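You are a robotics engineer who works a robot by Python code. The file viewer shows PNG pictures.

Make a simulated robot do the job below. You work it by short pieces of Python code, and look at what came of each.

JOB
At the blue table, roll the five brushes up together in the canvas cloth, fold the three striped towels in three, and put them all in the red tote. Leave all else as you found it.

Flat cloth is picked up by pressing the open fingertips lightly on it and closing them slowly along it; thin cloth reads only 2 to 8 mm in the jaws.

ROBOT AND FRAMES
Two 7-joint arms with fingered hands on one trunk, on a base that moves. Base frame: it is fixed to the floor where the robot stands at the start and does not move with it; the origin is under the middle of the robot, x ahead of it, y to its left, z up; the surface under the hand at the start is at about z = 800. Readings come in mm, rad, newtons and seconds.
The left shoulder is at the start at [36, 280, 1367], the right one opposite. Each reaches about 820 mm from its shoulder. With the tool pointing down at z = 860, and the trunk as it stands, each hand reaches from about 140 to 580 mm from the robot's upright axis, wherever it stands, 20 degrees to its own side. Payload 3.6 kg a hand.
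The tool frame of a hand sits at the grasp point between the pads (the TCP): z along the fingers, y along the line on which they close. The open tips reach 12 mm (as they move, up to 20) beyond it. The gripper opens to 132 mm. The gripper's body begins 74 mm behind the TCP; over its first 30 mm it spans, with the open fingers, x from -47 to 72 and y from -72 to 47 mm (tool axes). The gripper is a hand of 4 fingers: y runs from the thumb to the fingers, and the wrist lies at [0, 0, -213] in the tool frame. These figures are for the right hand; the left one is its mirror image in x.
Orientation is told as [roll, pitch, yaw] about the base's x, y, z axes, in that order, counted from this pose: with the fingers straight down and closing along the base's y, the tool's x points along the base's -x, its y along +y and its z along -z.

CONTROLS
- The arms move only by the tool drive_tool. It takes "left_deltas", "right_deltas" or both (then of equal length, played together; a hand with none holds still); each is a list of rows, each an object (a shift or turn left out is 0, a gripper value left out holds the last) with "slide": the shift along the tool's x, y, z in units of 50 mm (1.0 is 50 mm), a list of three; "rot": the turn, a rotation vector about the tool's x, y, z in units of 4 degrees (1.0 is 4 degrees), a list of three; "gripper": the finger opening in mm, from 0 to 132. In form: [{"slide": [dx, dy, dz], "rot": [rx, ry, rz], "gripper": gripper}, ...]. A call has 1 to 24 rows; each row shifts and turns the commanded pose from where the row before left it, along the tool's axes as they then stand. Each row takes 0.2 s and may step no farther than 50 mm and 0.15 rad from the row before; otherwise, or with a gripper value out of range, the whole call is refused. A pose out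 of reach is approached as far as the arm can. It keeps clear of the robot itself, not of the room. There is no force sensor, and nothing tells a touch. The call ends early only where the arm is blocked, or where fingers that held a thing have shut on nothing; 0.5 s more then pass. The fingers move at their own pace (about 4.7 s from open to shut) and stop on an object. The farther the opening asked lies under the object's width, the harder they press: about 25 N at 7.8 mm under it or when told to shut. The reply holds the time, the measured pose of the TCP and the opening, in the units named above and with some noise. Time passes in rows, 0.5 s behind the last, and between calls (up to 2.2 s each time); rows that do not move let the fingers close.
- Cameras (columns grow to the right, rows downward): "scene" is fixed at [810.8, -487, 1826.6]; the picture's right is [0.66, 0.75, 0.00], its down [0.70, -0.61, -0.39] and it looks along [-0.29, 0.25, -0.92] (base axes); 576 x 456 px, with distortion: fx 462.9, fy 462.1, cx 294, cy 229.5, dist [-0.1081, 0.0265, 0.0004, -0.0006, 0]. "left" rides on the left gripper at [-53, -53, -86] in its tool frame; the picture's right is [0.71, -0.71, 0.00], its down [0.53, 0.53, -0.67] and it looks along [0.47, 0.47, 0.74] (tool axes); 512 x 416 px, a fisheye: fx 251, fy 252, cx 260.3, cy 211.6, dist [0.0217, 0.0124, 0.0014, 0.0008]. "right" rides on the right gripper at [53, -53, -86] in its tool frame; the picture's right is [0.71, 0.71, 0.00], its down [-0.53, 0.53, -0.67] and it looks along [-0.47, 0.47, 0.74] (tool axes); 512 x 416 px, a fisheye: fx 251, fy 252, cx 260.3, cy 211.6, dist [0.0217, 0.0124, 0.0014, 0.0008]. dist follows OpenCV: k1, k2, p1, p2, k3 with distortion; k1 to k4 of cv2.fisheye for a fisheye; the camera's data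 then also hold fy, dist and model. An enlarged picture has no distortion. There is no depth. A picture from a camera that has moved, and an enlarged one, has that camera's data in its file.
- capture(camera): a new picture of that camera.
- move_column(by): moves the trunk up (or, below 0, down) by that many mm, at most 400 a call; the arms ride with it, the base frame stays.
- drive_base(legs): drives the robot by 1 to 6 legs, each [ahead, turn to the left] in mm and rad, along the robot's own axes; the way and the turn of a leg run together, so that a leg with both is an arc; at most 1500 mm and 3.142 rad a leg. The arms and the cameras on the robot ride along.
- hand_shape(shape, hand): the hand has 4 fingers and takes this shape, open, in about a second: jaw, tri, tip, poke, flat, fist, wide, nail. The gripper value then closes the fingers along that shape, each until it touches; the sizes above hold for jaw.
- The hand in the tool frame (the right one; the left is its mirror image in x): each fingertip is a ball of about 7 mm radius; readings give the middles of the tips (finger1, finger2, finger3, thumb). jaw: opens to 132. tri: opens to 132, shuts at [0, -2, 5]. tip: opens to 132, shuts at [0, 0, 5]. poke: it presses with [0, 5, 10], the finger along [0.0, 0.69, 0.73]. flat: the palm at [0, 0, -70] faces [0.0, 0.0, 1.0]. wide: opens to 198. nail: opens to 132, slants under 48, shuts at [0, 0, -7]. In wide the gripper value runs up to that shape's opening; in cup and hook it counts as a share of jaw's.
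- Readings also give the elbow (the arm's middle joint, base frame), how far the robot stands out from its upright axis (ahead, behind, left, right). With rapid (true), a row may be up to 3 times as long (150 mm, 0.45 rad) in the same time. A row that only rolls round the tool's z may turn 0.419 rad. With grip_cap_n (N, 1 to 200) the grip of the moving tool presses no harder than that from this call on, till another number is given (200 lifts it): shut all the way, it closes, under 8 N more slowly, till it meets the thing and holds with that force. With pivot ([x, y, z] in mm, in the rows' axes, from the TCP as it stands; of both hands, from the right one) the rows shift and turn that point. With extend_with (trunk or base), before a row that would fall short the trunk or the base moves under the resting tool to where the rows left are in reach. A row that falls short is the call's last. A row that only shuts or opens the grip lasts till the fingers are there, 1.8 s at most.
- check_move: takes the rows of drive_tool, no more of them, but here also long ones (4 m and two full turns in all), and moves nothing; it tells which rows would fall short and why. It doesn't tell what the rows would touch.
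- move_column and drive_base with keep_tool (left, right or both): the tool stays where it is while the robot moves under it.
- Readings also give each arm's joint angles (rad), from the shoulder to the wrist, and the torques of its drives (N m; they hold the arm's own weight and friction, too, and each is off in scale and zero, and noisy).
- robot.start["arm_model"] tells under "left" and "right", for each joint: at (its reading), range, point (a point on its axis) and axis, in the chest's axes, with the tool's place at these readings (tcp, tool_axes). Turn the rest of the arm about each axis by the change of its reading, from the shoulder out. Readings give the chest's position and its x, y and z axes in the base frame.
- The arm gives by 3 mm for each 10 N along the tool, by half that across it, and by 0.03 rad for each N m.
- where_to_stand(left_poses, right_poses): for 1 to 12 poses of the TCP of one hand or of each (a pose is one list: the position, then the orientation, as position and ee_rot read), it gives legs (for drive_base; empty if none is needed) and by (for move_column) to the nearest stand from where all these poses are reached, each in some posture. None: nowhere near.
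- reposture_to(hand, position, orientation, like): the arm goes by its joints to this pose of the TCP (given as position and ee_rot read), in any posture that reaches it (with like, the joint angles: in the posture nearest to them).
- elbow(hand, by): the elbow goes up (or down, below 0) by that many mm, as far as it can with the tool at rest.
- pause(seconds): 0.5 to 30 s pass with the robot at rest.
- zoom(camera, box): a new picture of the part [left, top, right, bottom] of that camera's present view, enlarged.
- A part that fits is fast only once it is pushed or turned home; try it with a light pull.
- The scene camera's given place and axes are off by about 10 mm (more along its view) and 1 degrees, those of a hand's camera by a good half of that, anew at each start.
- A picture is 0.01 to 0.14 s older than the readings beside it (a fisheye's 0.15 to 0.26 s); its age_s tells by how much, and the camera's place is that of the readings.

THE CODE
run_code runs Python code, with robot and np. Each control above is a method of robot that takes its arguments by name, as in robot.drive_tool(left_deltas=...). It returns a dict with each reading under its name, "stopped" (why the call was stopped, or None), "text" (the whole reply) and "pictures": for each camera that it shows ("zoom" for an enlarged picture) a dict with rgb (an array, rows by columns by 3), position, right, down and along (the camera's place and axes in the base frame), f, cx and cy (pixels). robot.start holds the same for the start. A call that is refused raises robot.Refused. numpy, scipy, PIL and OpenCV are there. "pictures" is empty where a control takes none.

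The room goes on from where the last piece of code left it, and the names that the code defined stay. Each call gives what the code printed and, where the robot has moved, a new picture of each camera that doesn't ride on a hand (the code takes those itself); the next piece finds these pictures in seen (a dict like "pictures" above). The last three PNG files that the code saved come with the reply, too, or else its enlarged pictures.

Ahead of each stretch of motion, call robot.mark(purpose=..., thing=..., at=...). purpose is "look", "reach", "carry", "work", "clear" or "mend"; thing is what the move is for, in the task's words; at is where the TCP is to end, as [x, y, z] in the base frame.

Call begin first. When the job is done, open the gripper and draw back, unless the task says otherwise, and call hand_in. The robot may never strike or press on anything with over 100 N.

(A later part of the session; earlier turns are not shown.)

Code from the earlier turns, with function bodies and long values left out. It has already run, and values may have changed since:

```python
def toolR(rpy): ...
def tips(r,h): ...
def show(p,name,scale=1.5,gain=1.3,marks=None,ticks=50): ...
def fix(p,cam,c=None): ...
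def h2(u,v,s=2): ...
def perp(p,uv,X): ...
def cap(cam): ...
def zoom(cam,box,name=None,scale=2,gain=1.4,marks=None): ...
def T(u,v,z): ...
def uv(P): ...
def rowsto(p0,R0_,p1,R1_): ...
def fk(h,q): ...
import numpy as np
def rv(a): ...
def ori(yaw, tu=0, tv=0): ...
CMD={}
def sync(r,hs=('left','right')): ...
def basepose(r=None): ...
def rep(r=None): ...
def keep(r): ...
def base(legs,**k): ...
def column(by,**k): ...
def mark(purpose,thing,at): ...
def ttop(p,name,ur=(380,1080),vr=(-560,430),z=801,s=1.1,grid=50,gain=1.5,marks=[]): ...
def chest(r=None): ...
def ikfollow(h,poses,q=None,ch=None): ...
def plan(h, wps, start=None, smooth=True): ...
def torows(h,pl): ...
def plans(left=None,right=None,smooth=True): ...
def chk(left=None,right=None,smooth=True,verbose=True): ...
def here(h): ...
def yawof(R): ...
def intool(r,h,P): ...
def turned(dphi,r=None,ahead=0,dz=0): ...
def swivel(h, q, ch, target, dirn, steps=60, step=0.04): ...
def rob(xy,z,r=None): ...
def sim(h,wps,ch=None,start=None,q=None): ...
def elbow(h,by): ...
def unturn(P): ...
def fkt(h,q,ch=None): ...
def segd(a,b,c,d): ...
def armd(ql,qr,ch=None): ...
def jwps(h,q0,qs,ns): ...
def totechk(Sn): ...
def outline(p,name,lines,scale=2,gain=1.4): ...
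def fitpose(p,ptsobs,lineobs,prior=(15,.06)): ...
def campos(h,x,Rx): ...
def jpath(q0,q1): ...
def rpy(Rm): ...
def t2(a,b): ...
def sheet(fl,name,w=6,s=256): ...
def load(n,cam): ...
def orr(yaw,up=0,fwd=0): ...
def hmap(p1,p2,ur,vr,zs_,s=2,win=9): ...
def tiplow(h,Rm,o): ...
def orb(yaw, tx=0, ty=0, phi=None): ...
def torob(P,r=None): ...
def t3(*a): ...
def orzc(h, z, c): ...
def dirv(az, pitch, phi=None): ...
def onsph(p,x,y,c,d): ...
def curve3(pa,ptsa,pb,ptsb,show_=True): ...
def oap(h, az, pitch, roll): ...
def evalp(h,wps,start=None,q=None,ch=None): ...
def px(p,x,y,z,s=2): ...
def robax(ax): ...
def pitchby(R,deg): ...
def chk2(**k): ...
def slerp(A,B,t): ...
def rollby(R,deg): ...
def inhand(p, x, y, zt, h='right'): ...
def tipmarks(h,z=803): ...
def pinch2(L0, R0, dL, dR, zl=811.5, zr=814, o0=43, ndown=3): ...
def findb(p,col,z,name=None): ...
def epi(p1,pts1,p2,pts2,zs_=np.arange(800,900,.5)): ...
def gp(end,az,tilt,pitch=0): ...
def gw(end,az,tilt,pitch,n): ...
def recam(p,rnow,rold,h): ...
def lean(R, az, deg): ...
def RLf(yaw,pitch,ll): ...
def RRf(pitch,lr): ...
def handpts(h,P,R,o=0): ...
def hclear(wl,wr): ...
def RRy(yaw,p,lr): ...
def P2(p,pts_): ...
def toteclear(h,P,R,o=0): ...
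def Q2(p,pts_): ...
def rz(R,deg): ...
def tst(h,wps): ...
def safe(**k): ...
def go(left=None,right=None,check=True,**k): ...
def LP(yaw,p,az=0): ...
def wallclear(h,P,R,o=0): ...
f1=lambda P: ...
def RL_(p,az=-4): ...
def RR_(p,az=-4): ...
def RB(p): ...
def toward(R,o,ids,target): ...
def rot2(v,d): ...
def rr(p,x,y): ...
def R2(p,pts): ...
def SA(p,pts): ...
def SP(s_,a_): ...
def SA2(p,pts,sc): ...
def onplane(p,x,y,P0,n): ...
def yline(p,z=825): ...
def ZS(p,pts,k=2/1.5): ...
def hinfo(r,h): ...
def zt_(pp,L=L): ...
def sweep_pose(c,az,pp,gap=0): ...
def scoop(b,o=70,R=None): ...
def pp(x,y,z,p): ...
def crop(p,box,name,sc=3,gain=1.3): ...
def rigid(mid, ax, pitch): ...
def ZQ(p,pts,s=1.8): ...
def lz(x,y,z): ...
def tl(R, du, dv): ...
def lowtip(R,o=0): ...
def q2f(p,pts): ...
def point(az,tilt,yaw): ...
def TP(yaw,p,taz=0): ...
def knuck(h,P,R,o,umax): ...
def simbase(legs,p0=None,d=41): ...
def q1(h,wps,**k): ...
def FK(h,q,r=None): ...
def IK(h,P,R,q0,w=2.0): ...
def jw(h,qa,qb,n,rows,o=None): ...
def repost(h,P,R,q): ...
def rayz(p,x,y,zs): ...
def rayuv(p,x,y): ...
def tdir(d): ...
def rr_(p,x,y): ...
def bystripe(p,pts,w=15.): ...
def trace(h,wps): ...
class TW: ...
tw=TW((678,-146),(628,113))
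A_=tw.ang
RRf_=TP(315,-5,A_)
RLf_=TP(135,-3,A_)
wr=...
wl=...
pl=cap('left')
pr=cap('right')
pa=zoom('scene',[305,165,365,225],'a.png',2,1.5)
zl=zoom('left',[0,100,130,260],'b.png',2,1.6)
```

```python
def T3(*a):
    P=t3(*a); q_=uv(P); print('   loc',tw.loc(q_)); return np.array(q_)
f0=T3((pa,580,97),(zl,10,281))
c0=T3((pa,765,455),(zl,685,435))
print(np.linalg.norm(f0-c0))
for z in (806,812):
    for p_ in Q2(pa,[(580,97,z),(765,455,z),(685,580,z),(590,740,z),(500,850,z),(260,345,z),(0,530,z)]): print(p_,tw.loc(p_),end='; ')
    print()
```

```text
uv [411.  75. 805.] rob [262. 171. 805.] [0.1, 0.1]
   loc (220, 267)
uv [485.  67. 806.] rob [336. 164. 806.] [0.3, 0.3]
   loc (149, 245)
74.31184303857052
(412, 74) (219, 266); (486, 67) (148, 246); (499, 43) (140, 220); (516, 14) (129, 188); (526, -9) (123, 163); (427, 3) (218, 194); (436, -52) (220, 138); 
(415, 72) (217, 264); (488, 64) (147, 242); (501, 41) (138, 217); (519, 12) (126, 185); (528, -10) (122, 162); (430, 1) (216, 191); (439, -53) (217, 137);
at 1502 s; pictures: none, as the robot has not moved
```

```python
RRf_=TP(315,0,A_-3); RLf_=TP(135,0,A_)
wr=[(tw.R(30,28,825),RRf_,2),(tw.R(30,28,814),None,2)]
wl=[(tw.L(29,27,823),RLf_,2),(tw.L(29,27,811.5),None,2)]
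print(toteclear('right',tw.R(30,28,815),RRf_,46))
r=go(left=wl,right=wr)
pl=cap('left'); show(pl,'b.png',1.5,1.4)
pr=cap('right'); show(pr,'c.png',1.5,1.4)
print(totechk(cap('scene')))
```

```text
-1
t 1503.7 stopped None base [148.9 -95.3  -0.3] chest [ 147.  -97. 1303.] out [550.0, 260.0, 440.0, 360.0]
  left [604.8  80.9 813.4] err [ 0.2 -0.1  1.9] 0.005 open 45.5 elbow [ 463.  270. 1195.] q [ 1.11  0.55 -1.69  1.28  1.34 -0.97 -1.11]
  right [ 643.3 -124.4  816.1] err [ 0.1 -0.2  2.1] 0.003 open 46.6 elbow [ 437. -284. 1155.] q [ 1.08 -0.06 -1.25  0.48  1.15 -1.17 -0.17]
tote px shift [array([1.1, 2.7]), array([1.5, 2.4]), array([0.5, 0.2])]
None
at 1504 s; pictures: scene, b.png, c.png
```

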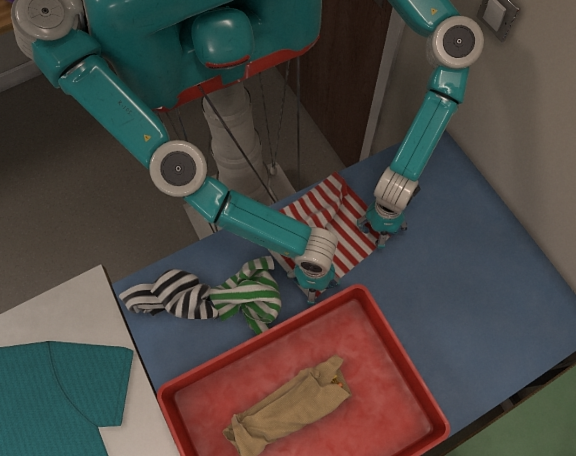

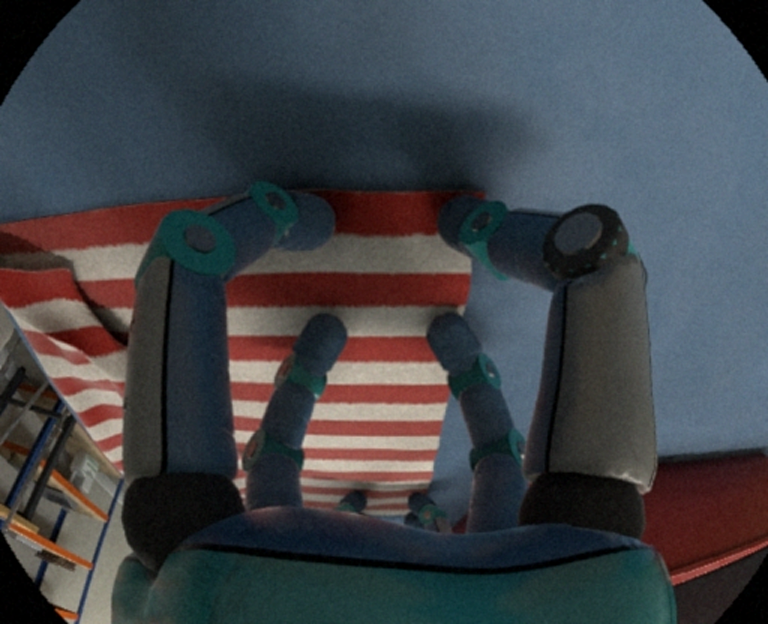

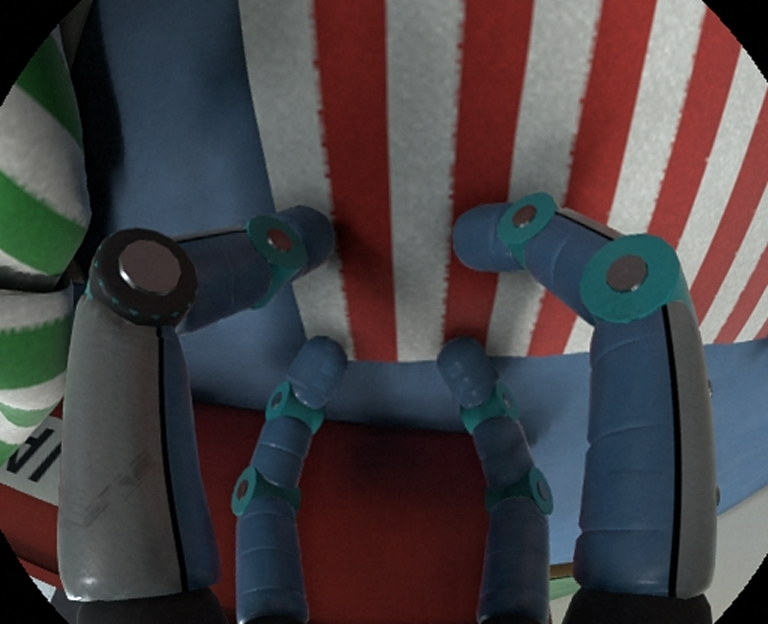

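```python
mark('work','red striped towel, second fold',tw.R(200,40,840))
r=go(left=[(tw.L(30,36,811.5),None,8,0),(None,None,1,0)],right=[(tw.R(31,37,814),None,8,0),(None,None,1,0)],grip_cap_n=14,smooth=False)
print(r['left_fingertips'],r['right_fingertips'])
r=go(left=[(tw.L(40,37,848),TP(135,-4,A_),3)],right=[(tw.R(41,38,850),TP(315,-4,A_),3)])
print(r['left_fingertips'],r['right_fingertips'])
pl=cap('left'); show(pl,'b.png',1.5,1.4)
pr=cap('right'); show(pr,'c.png',1.5,1.4)
pa=zoom('scene',[230,130,430,310],'a.png',2,1.3)
```

```text
t 1506.2 stopped None base [148.9 -95.3  -0.3] chest [ 147.  -97. 1303.] out [540.0, 260.0, 440.0, 360.0]
  left [605.2  71.1 815.1] err [-0.2 -0.9  3.6] 0.005 open 3.6 elbow [ 464.  264. 1195.] q [ 1.12  0.53 -1.68  1.27  1.34 -0.98 -1.1 ]
  right [ 641.7 -113.6  817.2] err [1.2 1.9 3.2] 0.004 open 5.9 elbow [ 434. -271. 1158.] q [ 1.1  -0.1  -1.25  0.43  1.15 -1.16 -0.18]
[[-11.0, 0.2, 5.5], [0.3, 3.3, 7.2], [13.3, 0.0, 6.0], [0.0, -9.8, 6.1]] [[14.0, -0.7, 5.4], [0.3, 9.2, 5.4], [-10.6, 0.0, 5.8], [-0.3, -11.7, 6.4]]
t 1507.5 stopped None base [148.9 -95.3  -0.3] chest [ 148.  -96. 1301.] out [520.0, 260.0, 450.0, 350.0]
  left [595.8  69.1 848.4] err [0.1 0.  0.4] 0.005 open 3.2 elbow [ 470.  280. 1222.] q [ 1.19  0.61 -1.72  1.49  1.25 -1.   -0.91]
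  right [ 630.6 -117.4  850.2] err [ 0.1 -0.9  0.2] 0.006 open 6.5 elbow [ 452. -340. 1155.] q [ 1.07  0.13 -1.29  0.95  1.05 -1.25  0.07]
[[-9.9, -0.2, 6.4], [-0.2, 2.5, 5.8], [12.7, 0.2, 5.1], [-0.3, -8.8, 6.3]] [[11.2, 0.6, 4.3], [0.1, 7.2, 5.0], [-5.8, 0.2, 4.7], [-0.2, -9.1, 5.4]]
at 1508 s; pictures: scene, b.png, c.png, a.png
```

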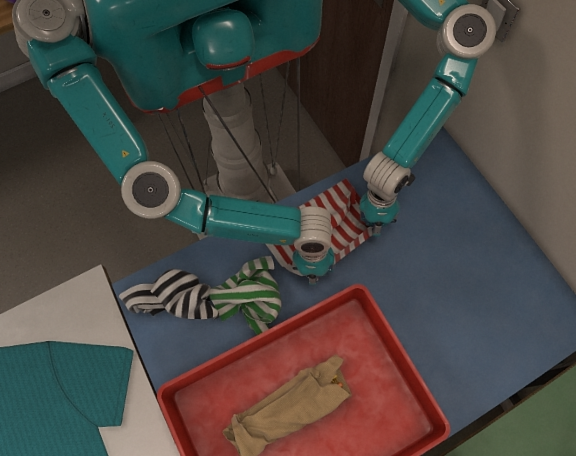

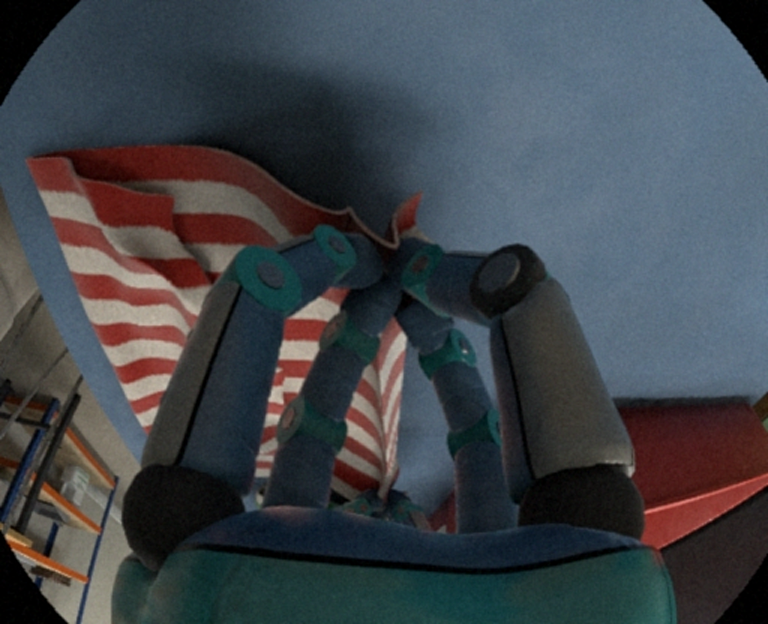

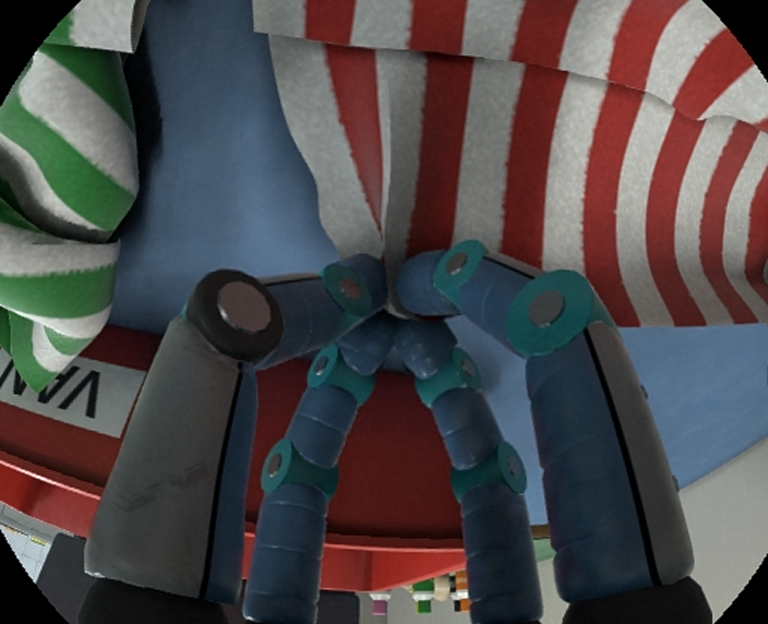

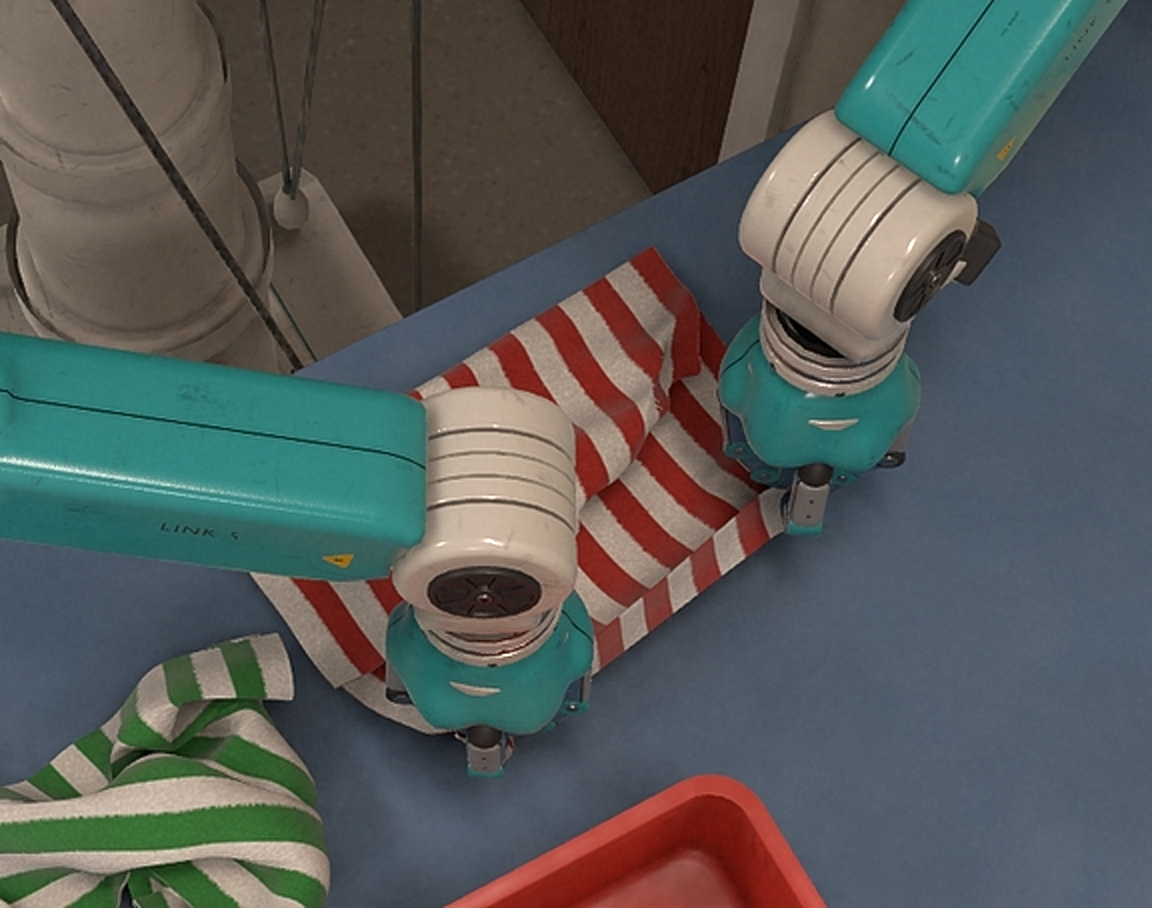

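```python
for p_ in Q2(pa,[(653,246,808),(540,318,810),(415,395,810),(252,575,808),(335,688,805),(698,372,806)]): print(p_,tw.loc(p_))
def Q15(p,pts): return Q2(p,[(x*4/3,y*4/3,z) for x,y,z in pts])
for p_ in Q15(pl,[(27,158,808),(172,197,806),(150,425,810)])+Q15(pr,[(254,31,805),(470,55,805),(640,92,805)]): print(p_,tw.loc(p_))
```

```text
(443, 88) (186, 274)
(452, 16) (191, 202)
(459, -60) (199, 126)
(504, -175) (176, 5)
(573, -166) (107, 0)
(514, 71) (120, 244)
(447, 92) (182, 277)
(515, 74) (118, 247)
(464, -89) (199, 97)
(574, -167) (106, -1)
(571, -108) (98, 58)
(562, -53) (96, 113)
at 1508 s; pictures: none, as the robot has not moved
```

```python
tw=TW((470,-181),(445,90)); A_=tw.ang; print(A_,tw.loc(uv(CMD['right'][0])),tw.loc(uv(CMD['left'][0])))
wr=[(tw.R(-140,42,864),TP(315,-10,A_),2),(tw.R(-108,41,872),TP(315,-16,A_),2),(tw.R(-75,40,862),TP(315,-22,A_),2),(tw.R(-50,40,842),TP(315,-26,A_),2)]
wl=[(tw.L(-132,40,862),TP(135,-10,A_),2),(tw.L(-104,41,870),TP(135,-16,A_),2),(tw.L(-73,42,860),TP(135,-22,A_),2),(tw.L(-50,42,840),TP(135,-26,A_),2)]
trace('left',wl); trace('right',wr)
r=go(left=wl,right=wr)
pl=cap('left'); show(pl,'b.png',2,1.4)
pr=cap('right'); show(pr,'c.png',2,1.4)
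pa=zoom('scene',[230,130,430,310],'a.png',2,1.3)
```

```text
5.270670751640953 (-166, 49) (-148, 237)
left (np.float64(580.1), np.float64(62.3), 862) q [ 1.22  0.65 -1.76  1.66  1.05 -1.   -0.77] elb [ 471.  288. 1232.]
left (np.float64(552.3), np.float64(58.7), 870) q [ 1.21  0.67 -1.79  1.84  0.82 -1.09 -0.54] elb [ 467.  296. 1231.]
left (np.float64(521.5), np.float64(54.9), 860) q [ 1.14  0.64 -1.83  1.95  0.59 -1.21 -0.35] elb [ 461.  294. 1209.]
left (np.float64(498.6), np.float64(52.8), 840) q [ 1.07  0.59 -1.88  1.96  0.42 -1.29 -0.25] elb [ 452.  287. 1182.]
vmax 296 err 0.0
right (np.float64(605.5), np.float64(-126.3), 864) q [ 1.02  0.25 -1.33  1.28  0.9  -1.28  0.39] elb [ 451. -383. 1150.]
right (np.float64(573.8), np.float64(-130.3), 872) q [ 0.99  0.33 -1.39  1.53  0.74 -1.33  0.59] elb [ 445. -408. 1144.]
right (np.float64(541.0), np.float64(-134.3), 862) q [ 0.93  0.35 -1.47  1.68  0.54 -1.36  0.75] elb [ 433. -421. 1128.]
right (np.float64(516.1), np.float64(-136.6), 842) q [ 0.86  0.35 -1.54  1.73  0.38 -1.38  0.85] elb [ 418. -424. 1110.]
vmax -365 err 0.0
t 1510.1 stopped None base [148.9 -95.3  -0.3] chest [ 148.  -96. 1302.] out [390.0, 260.0, 460.0, 380.0]
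  left [498.5  52.8 840.4] err [-0.1 -0.   0.4] 0.004 open 3.2 elbow [ 449.  290. 1180.] q [ 1.05  0.6  -1.86  1.97  0.41 -1.3  -0.27]
  right [ 515.9 -136.6  842. ] err [-0.2 -0.   0. ] 0.007 open 6.5 elbow [ 421. -424. 1115.] q [ 0.88  0.35 -1.55  1.73  0.4  -1.37  0.86]
at 1510 s; pictures: scene, b.png, c.png, a.png
```

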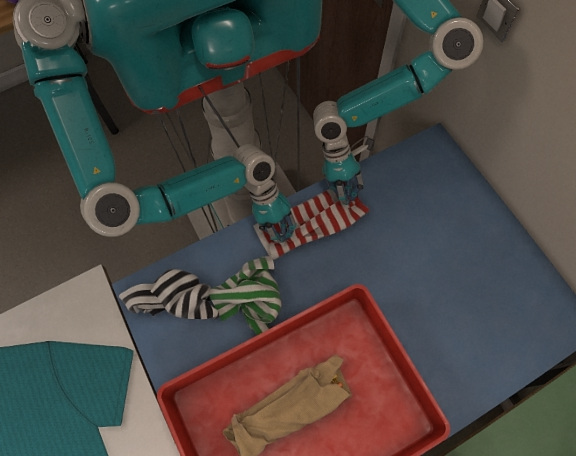

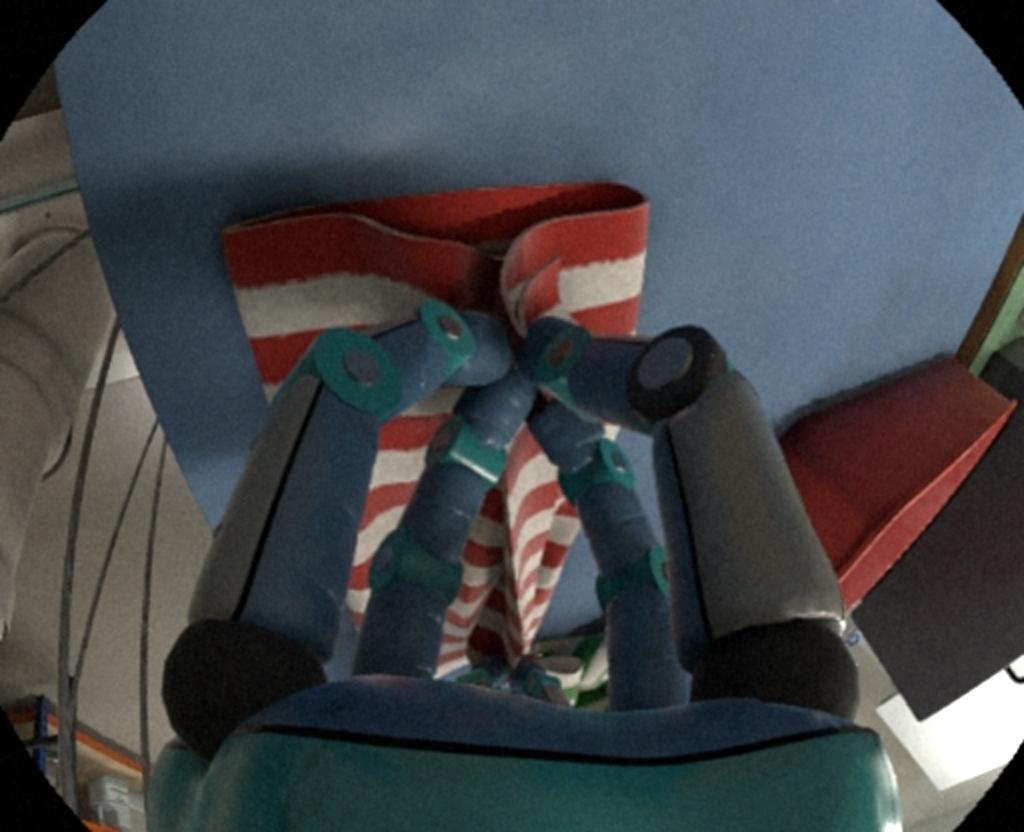

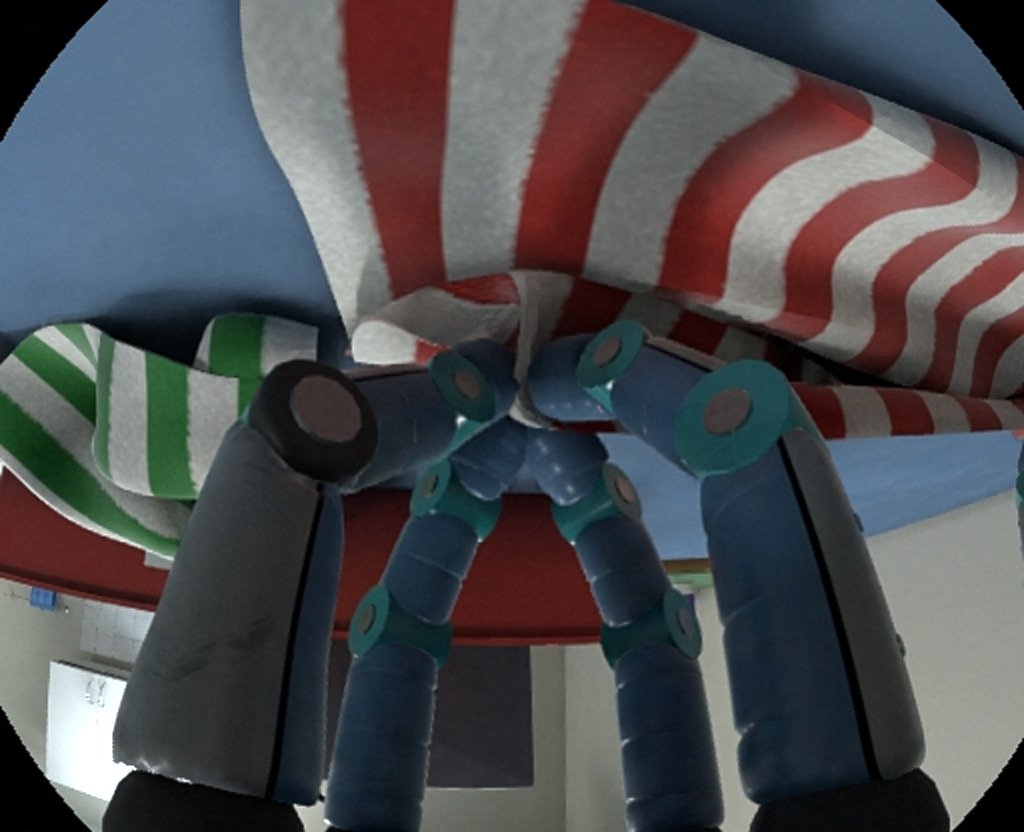

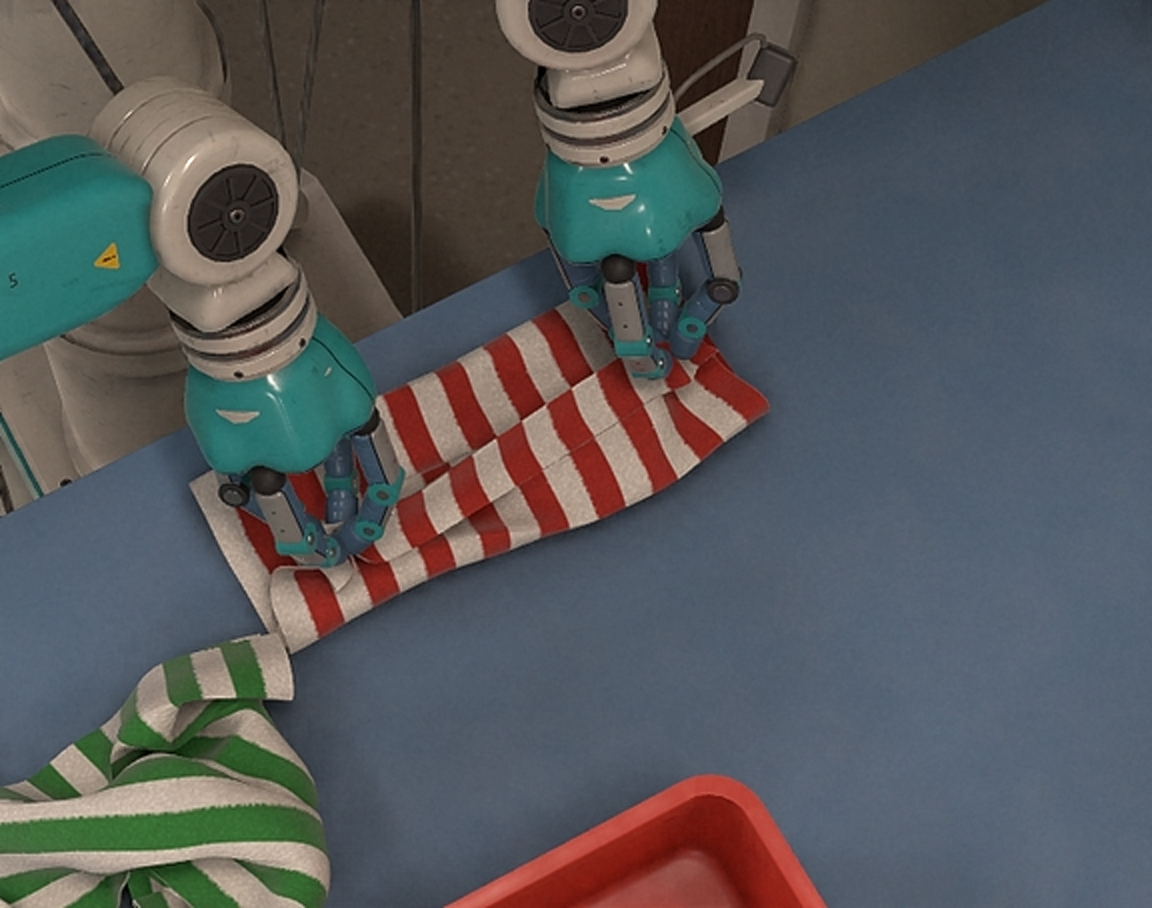

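```python
print('near');  print([tw.loc(p_) for p_ in Q2(pa,[(190,485,808),(385,395,812),(480,348,812),(570,305,810)])+Q2(pl,[(223,232,808)])])
print('far');  print([tw.loc(p_) for p_ in Q2(pa,[(292,652,808),(440,572,810),(590,522,810),(680,480,810),(770,410,810)])+Q2(pl,[(648,200,812)])])
print('cuff');  print([tw.loc(p_) for p_ in Q2(pa,[(445,535,835),(600,437,835),(450,467,835),(575,388,835)])])
```

```text
near
[(22, 3), (7, 108), (2, 162), (-3, 215), (0, 269)]
far
[(-78, -2), (-85, 79), (-104, 153), (-111, 203), (-106, 262), (-104, 260)]
cuff
[(-78, 85), (-78, 176), (-51, 107), (-50, 181)]
at 1510 s; pictures: none, as the robot has not moved
```

```python
tw=TW((448,-180),(445,89)); A_=tw.ang; print(A_,tw.loc(uv(CMD['right'][0])),tw.loc(uv(CMD['left'][0])))
wr=[(tw.R(-50,40,834),TP(315,-22,A_),2),(tw.R(-38,38,832),TP(315,-16,A_),5,32),(tw.R(6,36,830),TP(315,-8,A_),4),(tw.R(6,38,862),TP(315,-6,A_),2)]
wl=[(tw.L(-48,38,832),TP(135,-22,A_),2),(tw.L(-38,36,830),TP(135,-16,A_),5,32),(tw.L(6,35,828),TP(135,-8,A_),4),(tw.L(6,38,860),TP(135,-6,A_),2)]
trace('left',wl); trace('right',wr)
mark('work','red striped towel, second fold',wr[2][0])
r=go(left=wl,right=wr)
pl=cap('left'); show(pl,'b.png',2,1.4)
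pr=cap('right'); show(pr,'c.png',2,1.4)
pa=zoom('scene',[240,150,400,290],'a.png',2,1.3)
```

```text
0.6389598989916327 (-69, 43) (-53, 232)
left (np.float64(493.4), np.float64(51.5), 832) q [ 1.07  0.61 -1.88  1.94  0.47 -1.2  -0.36] elb [ 450.  292. 1185.]
left (np.float64(483.4), np.float64(53.4), 830) q [ 1.09  0.62 -1.87  1.93  0.6  -1.14 -0.42] elb [ 453.  294. 1192.]
left (np.float64(439.4), np.float64(53.9), 828) q [ 1.08  0.63 -1.88  1.99  0.72 -1.13 -0.45] elb [ 451.  297. 1190.]
left (np.float64(439.4), np.float64(50.9), 860) q [ 1.14  0.66 -1.84  2.06  0.83 -1.15 -0.47] elb [ 459.  300. 1213.]
vmax 300 err 0.0
right (np.float64(497.6), np.float64(-139.4), 834) q [ 0.84  0.33 -1.53  1.72  0.44 -1.41  0.91] elb [ 414. -420. 1106.]
right (np.float64(485.6), np.float64(-141.6), 832) q [ 0.84  0.34 -1.5   1.72  0.56 -1.4   0.86] elb [ 414. -423. 1107.]
right (np.float64(441.6), np.float64(-144.1), 830) q [ 0.81  0.35 -1.49  1.77  0.66 -1.44  0.85] elb [ 407. -428. 1100.]
right (np.float64(441.6), np.float64(-142.1), 862) q [ 0.85  0.36 -1.44  1.84  0.75 -1.51  0.85] elb [ 417. -429. 1112.]
vmax -420 err 0.0
t 1513.3 stopped None base [148.9 -95.3  -0.3] chest [ 148.  -96. 1302.] out [380.0, 250.0, 470.0, 390.0]
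  left [438.8  51.6 860.8] err [-0.6  0.7  0.8] 0.003 open 32.0 elbow [ 460.  300. 1216.] q [ 1.16  0.66 -1.85  2.07  0.83 -1.15 -0.46]
  right [ 441.5 -143.4  862.4] err [-0.1 -1.3  0.4] 0.004 open 33.1 elbow [ 417. -432. 1113.] q [ 0.85  0.37 -1.44  1.85  0.75 -1.52  0.86]
at 1513 s; pictures: scene, b.png, c.png, a.png
```

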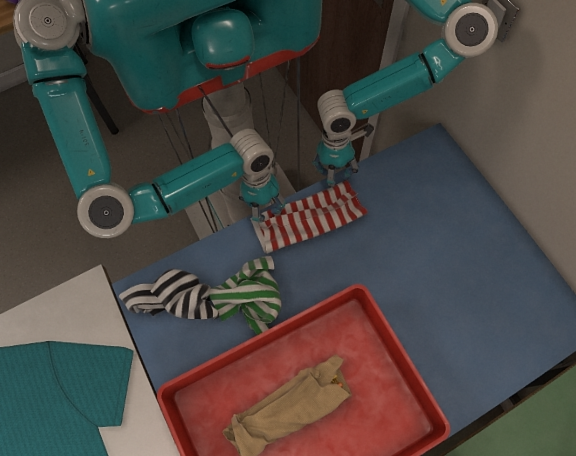

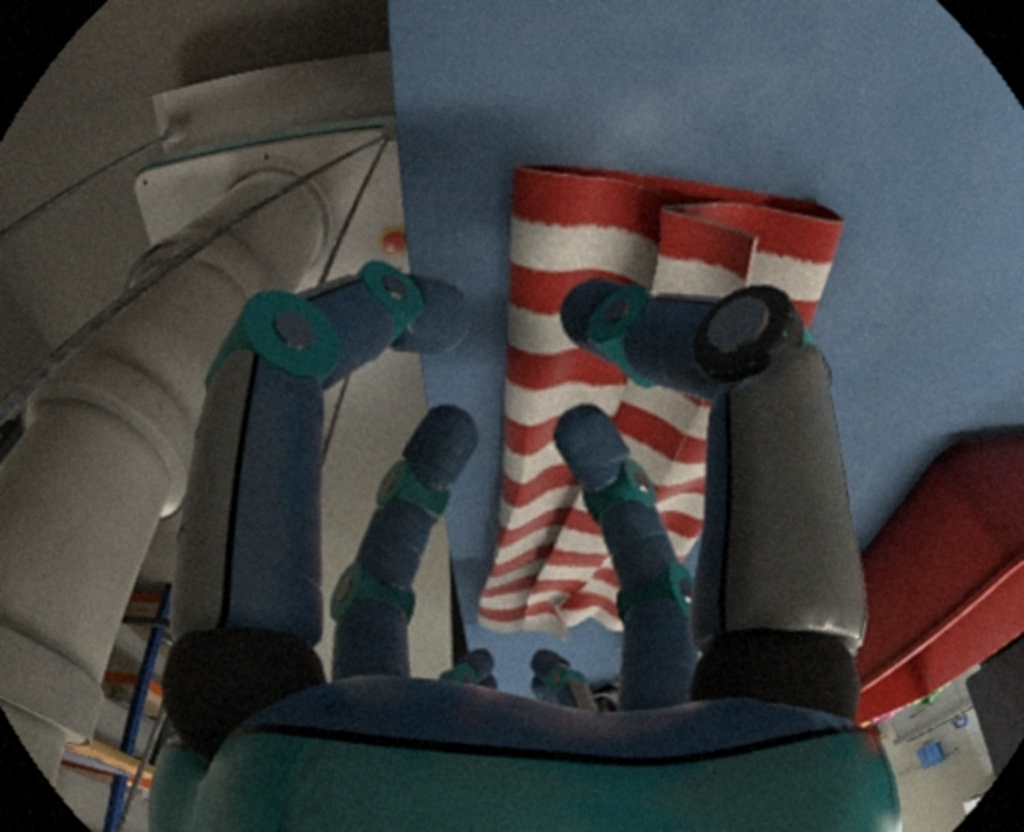

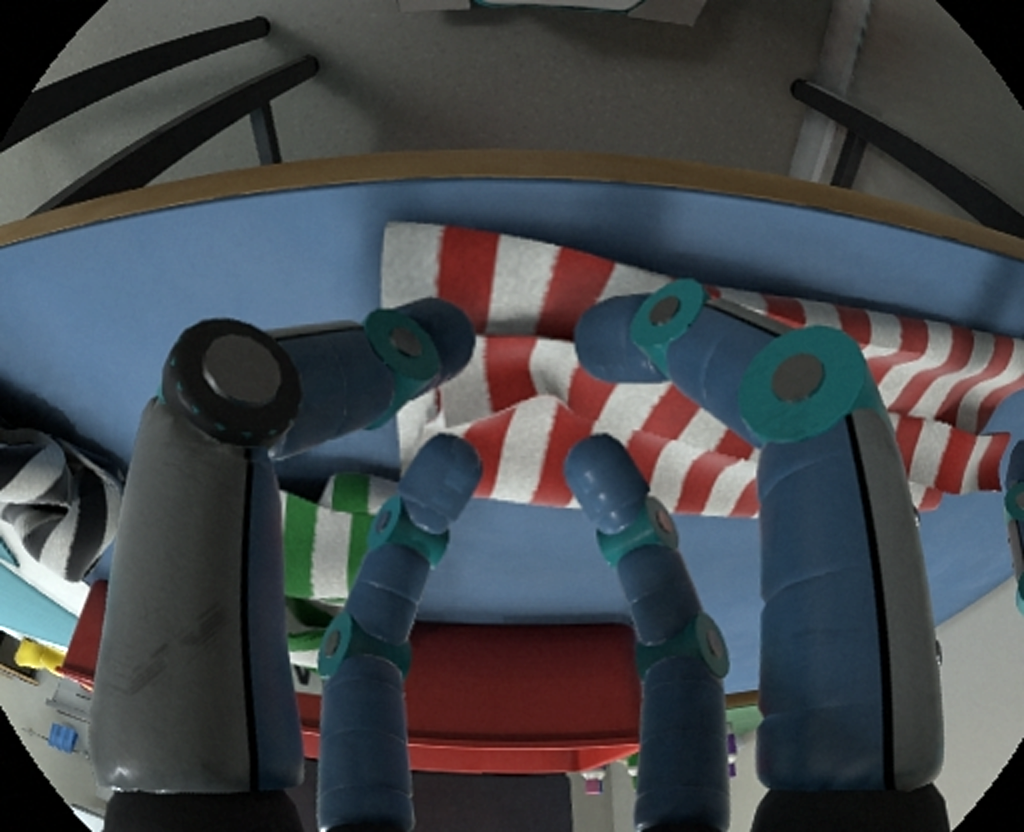

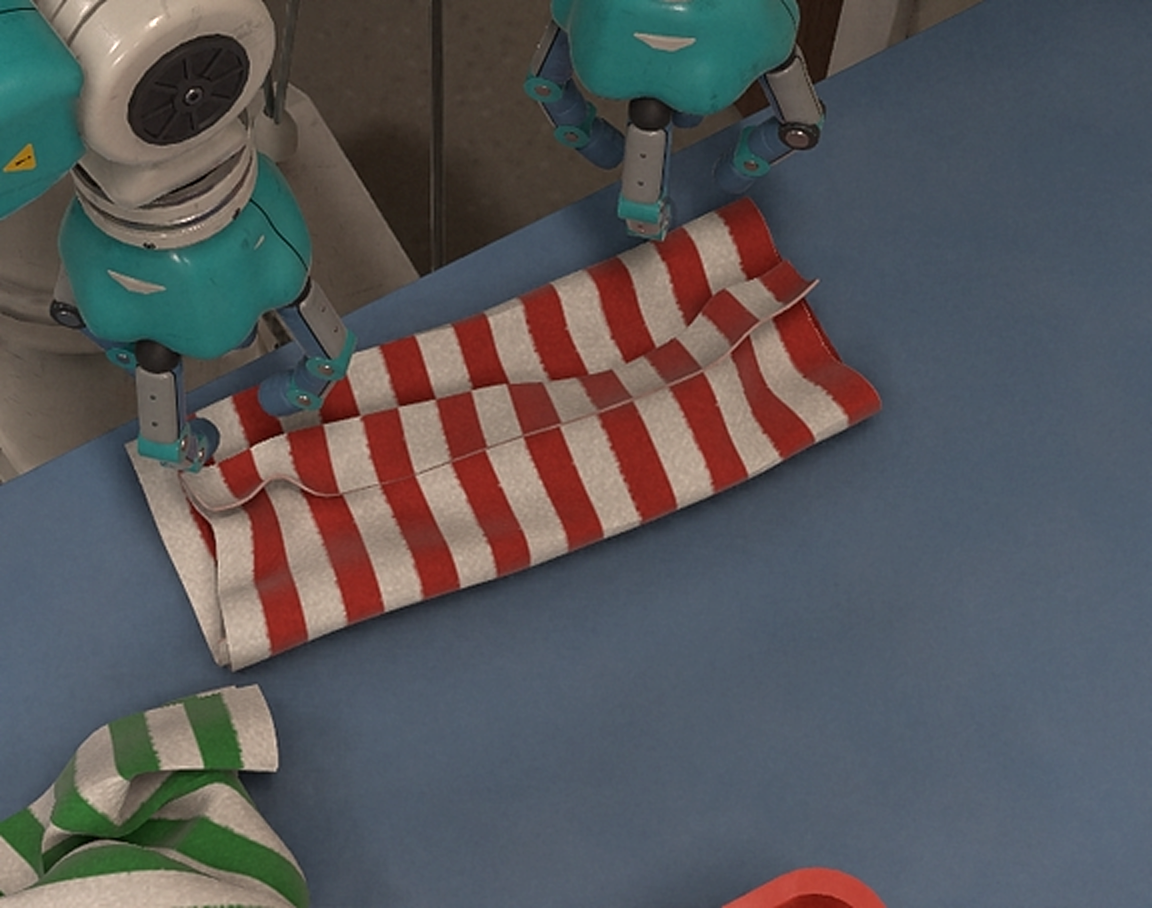

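```python
for n,a,b in [('cuff corner L',(819,282),(757,238)),('cuff fold L',(783,262),(662,208)),('far fold L',(881,405),(843,221)),('near fold L',(752,197),(517,168)),('edge 1/2',(783,305),(752,262)),('edge 2/3',(760,320),(749,287))]:
    print(n); T3((pa,)+a,(pl,)+b)
for n,a,b in [('ridge R',(270,480),(548,396)),('near fold R',(126,443),(387,224)),('edge 13/12',(333,495),(598,428)),('edge 12/11',(377,488),(641,438)),('edge 11/10',(415,475),(680,440))]:
    print(n); T3((pa,)+a,(pr,)+b)
```

```text
cuff corner L
uv [504.  80. 835.] rob [355. 177. 835.] [0.7, 0.7]
   loc (-59, 260)
cuff fold L
uv [484.  80. 817.] rob [334. 177. 817.] [0.1, 0.1]
   loc (-39, 260)
far fold L
uv [552.  81. 812.] rob [402. 179. 812.] [1.1, 1.1]
   loc (-107, 260)
near fold L
uv [446.  89. 804.] rob [297. 185. 804.] [1.8, 1.8]
   loc (-1, 269)
edge 1/2
uv [506.  68. 830.] rob [356. 165. 830.] [2.9, 2.9]
   loc (-61, 248)
edge 2/3
uv [508.  59. 828.] rob [358. 156. 828.] [4.1, 4.1]
   loc (-62, 238)
ridge R
uv [ 472. -137.  824.] rob [323. -40. 824.] [1.1, 1.1]
   loc (-25, 43)
near fold R
uv [ 426. -177.  809.] rob [277. -81. 809.] [0.9, 0.9]
   loc (22, 3)
edge 13/12
uv [ 488. -119.  822.] rob [339. -22. 822.] [0.5, 0.5]
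   loc (-41, 60)
edge 12/11
uv [ 493. -104.  822.] rob [344.  -7. 822.] [0.2, 0.2]
   loc (-46, 76)
edge 11/10
uv [495. -89. 821.] rob [346.   8. 821.] [0.2, 0.2]
   loc (-48, 90)
at 1513 s; pictures: none, as the robot has not moved
```

```python
RRs=TP(315,12,A_); RLs=TP(135,12,A_)
wr=[(tw.R(-42,55,856),RRs,4,56),(tw.R(-42,55,827),None,3)]
wl=[(tw.L(-57,44,862),RLs,4,56),(tw.L(-57,44,826),None,3)]
trace('left',wl); trace('right',wr)
mark('mend','red striped towel, turned-up edge',tw.R(20,55,830))
r=go(left=wl,right=wr)
pl=cap('left'); show(pl,'b.png',1.5,1.4)
pr=cap('right'); show(pr,'c.png',1.5,1.4)
```

```text
left (np.float64(502.5), np.float64(45.6), 862) q [ 1.23  0.6  -1.77  1.62  1.51 -1.05 -1.09] elb [ 475.  275. 1232.]
left (np.float64(502.5), np.float64(45.6), 826) q [ 1.17  0.55 -1.79  1.51  1.49 -1.01 -1.13] elb [ 470.  265. 1208.]
vmax 294 err 0.0
right (np.float64(489.4), np.float64(-124.5), 856) q [ 0.93  0.25 -1.3   1.39  1.16 -1.47  0.47] elb [ 434. -389. 1126.]
right (np.float64(489.4), np.float64(-124.5), 827) q [ 0.9   0.21 -1.33  1.29  1.14 -1.42  0.42] elb [ 427. -380. 1116.]
vmax -380 err 0.0
t 1515.2 stopped None base [148.9 -95.3  -0.3] chest [ 148.  -96. 1302.] out [450.0, 250.0, 440.0, 360.0]
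  left [501.5  45.5 826.8] err [-1.  -0.1  0.8] 0.003 open 55.4 elbow [ 467.  269. 1204.] q [ 1.15  0.56 -1.76  1.53  1.47 -1.04 -1.12]
  right [ 490.6 -125.5  827.3] err [ 1.2 -1.   0.3] 0.004 open 56.5 elbow [ 426. -381. 1115.] q [ 0.9   0.22 -1.31  1.3   1.13 -1.43  0.42]
at 1515 s; pictures: scene, b.png, c.png
```

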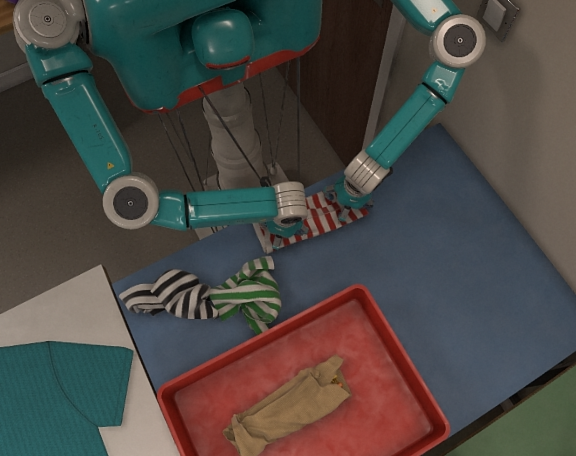

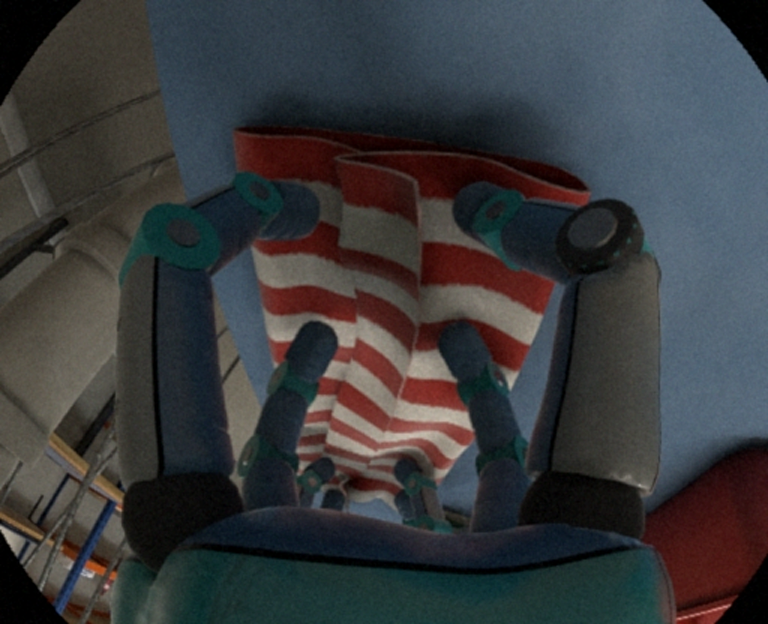

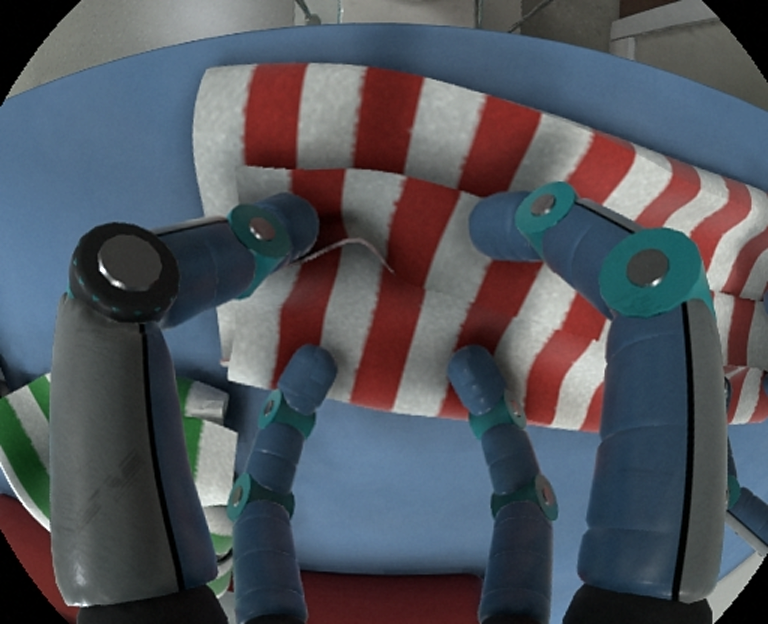

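```python
wr=[(tw.R(-26,65,828),None,3),(tw.R(0,65,830),None,3),(tw.R(22,62,834),None,2)]
wl=[(tw.L(-38,44,827),None,3),(tw.L(-12,44,829),None,3),(tw.L(10,44,833),None,2)]
trace('left',wl)
r=go(left=wl,right=wr)
pl=cap('left'); show(pl,'b.png',1.5,1.4)
pr=cap('right'); show(pr,'c.png',1.5,1.4)
pa=zoom('scene',[240,150,400,290],'a.png',2,1.3)
```

```text
left (np.float64(483.5), np.float64(45.4), 827) q [ 1.15  0.57 -1.78  1.59  1.42 -1.03 -1.06] elb [ 466.  273. 1204.]
left (np.float64(457.5), np.float64(45.1), 829) q [ 1.14  0.59 -1.8   1.69  1.36 -1.02 -0.96] elb [ 464.  279. 1204.]
left (np.float64(435.5), np.float64(44.9), 833) q [ 1.14  0.6  -1.82  1.78  1.31 -1.02 -0.87] elb [ 462.  284. 1205.]
vmax 284 err 0.0
t 1518.2 stopped None base [148.9 -95.3  -0.3] chest [ 148.  -96. 1302.] out [400.0, 250.0, 450.0, 360.0]
  left [435.1  45.5 833.6] err [-0.4  0.6  0.6] 0.003 open 55.4 elbow [ 464.  284. 1208.] q [ 1.15  0.61 -1.83  1.79  1.31 -1.01 -0.86]
  right [ 425.9 -118.3  833.7] err [ 0.6 -0.1 -0.3] 0.003 open 56.5 elbow [ 411. -396. 1099.] q [ 0.83  0.24 -1.36  1.54  1.05 -1.48  0.63]
at 1519 s; pictures: scene, b.png, c.png, a.png
```

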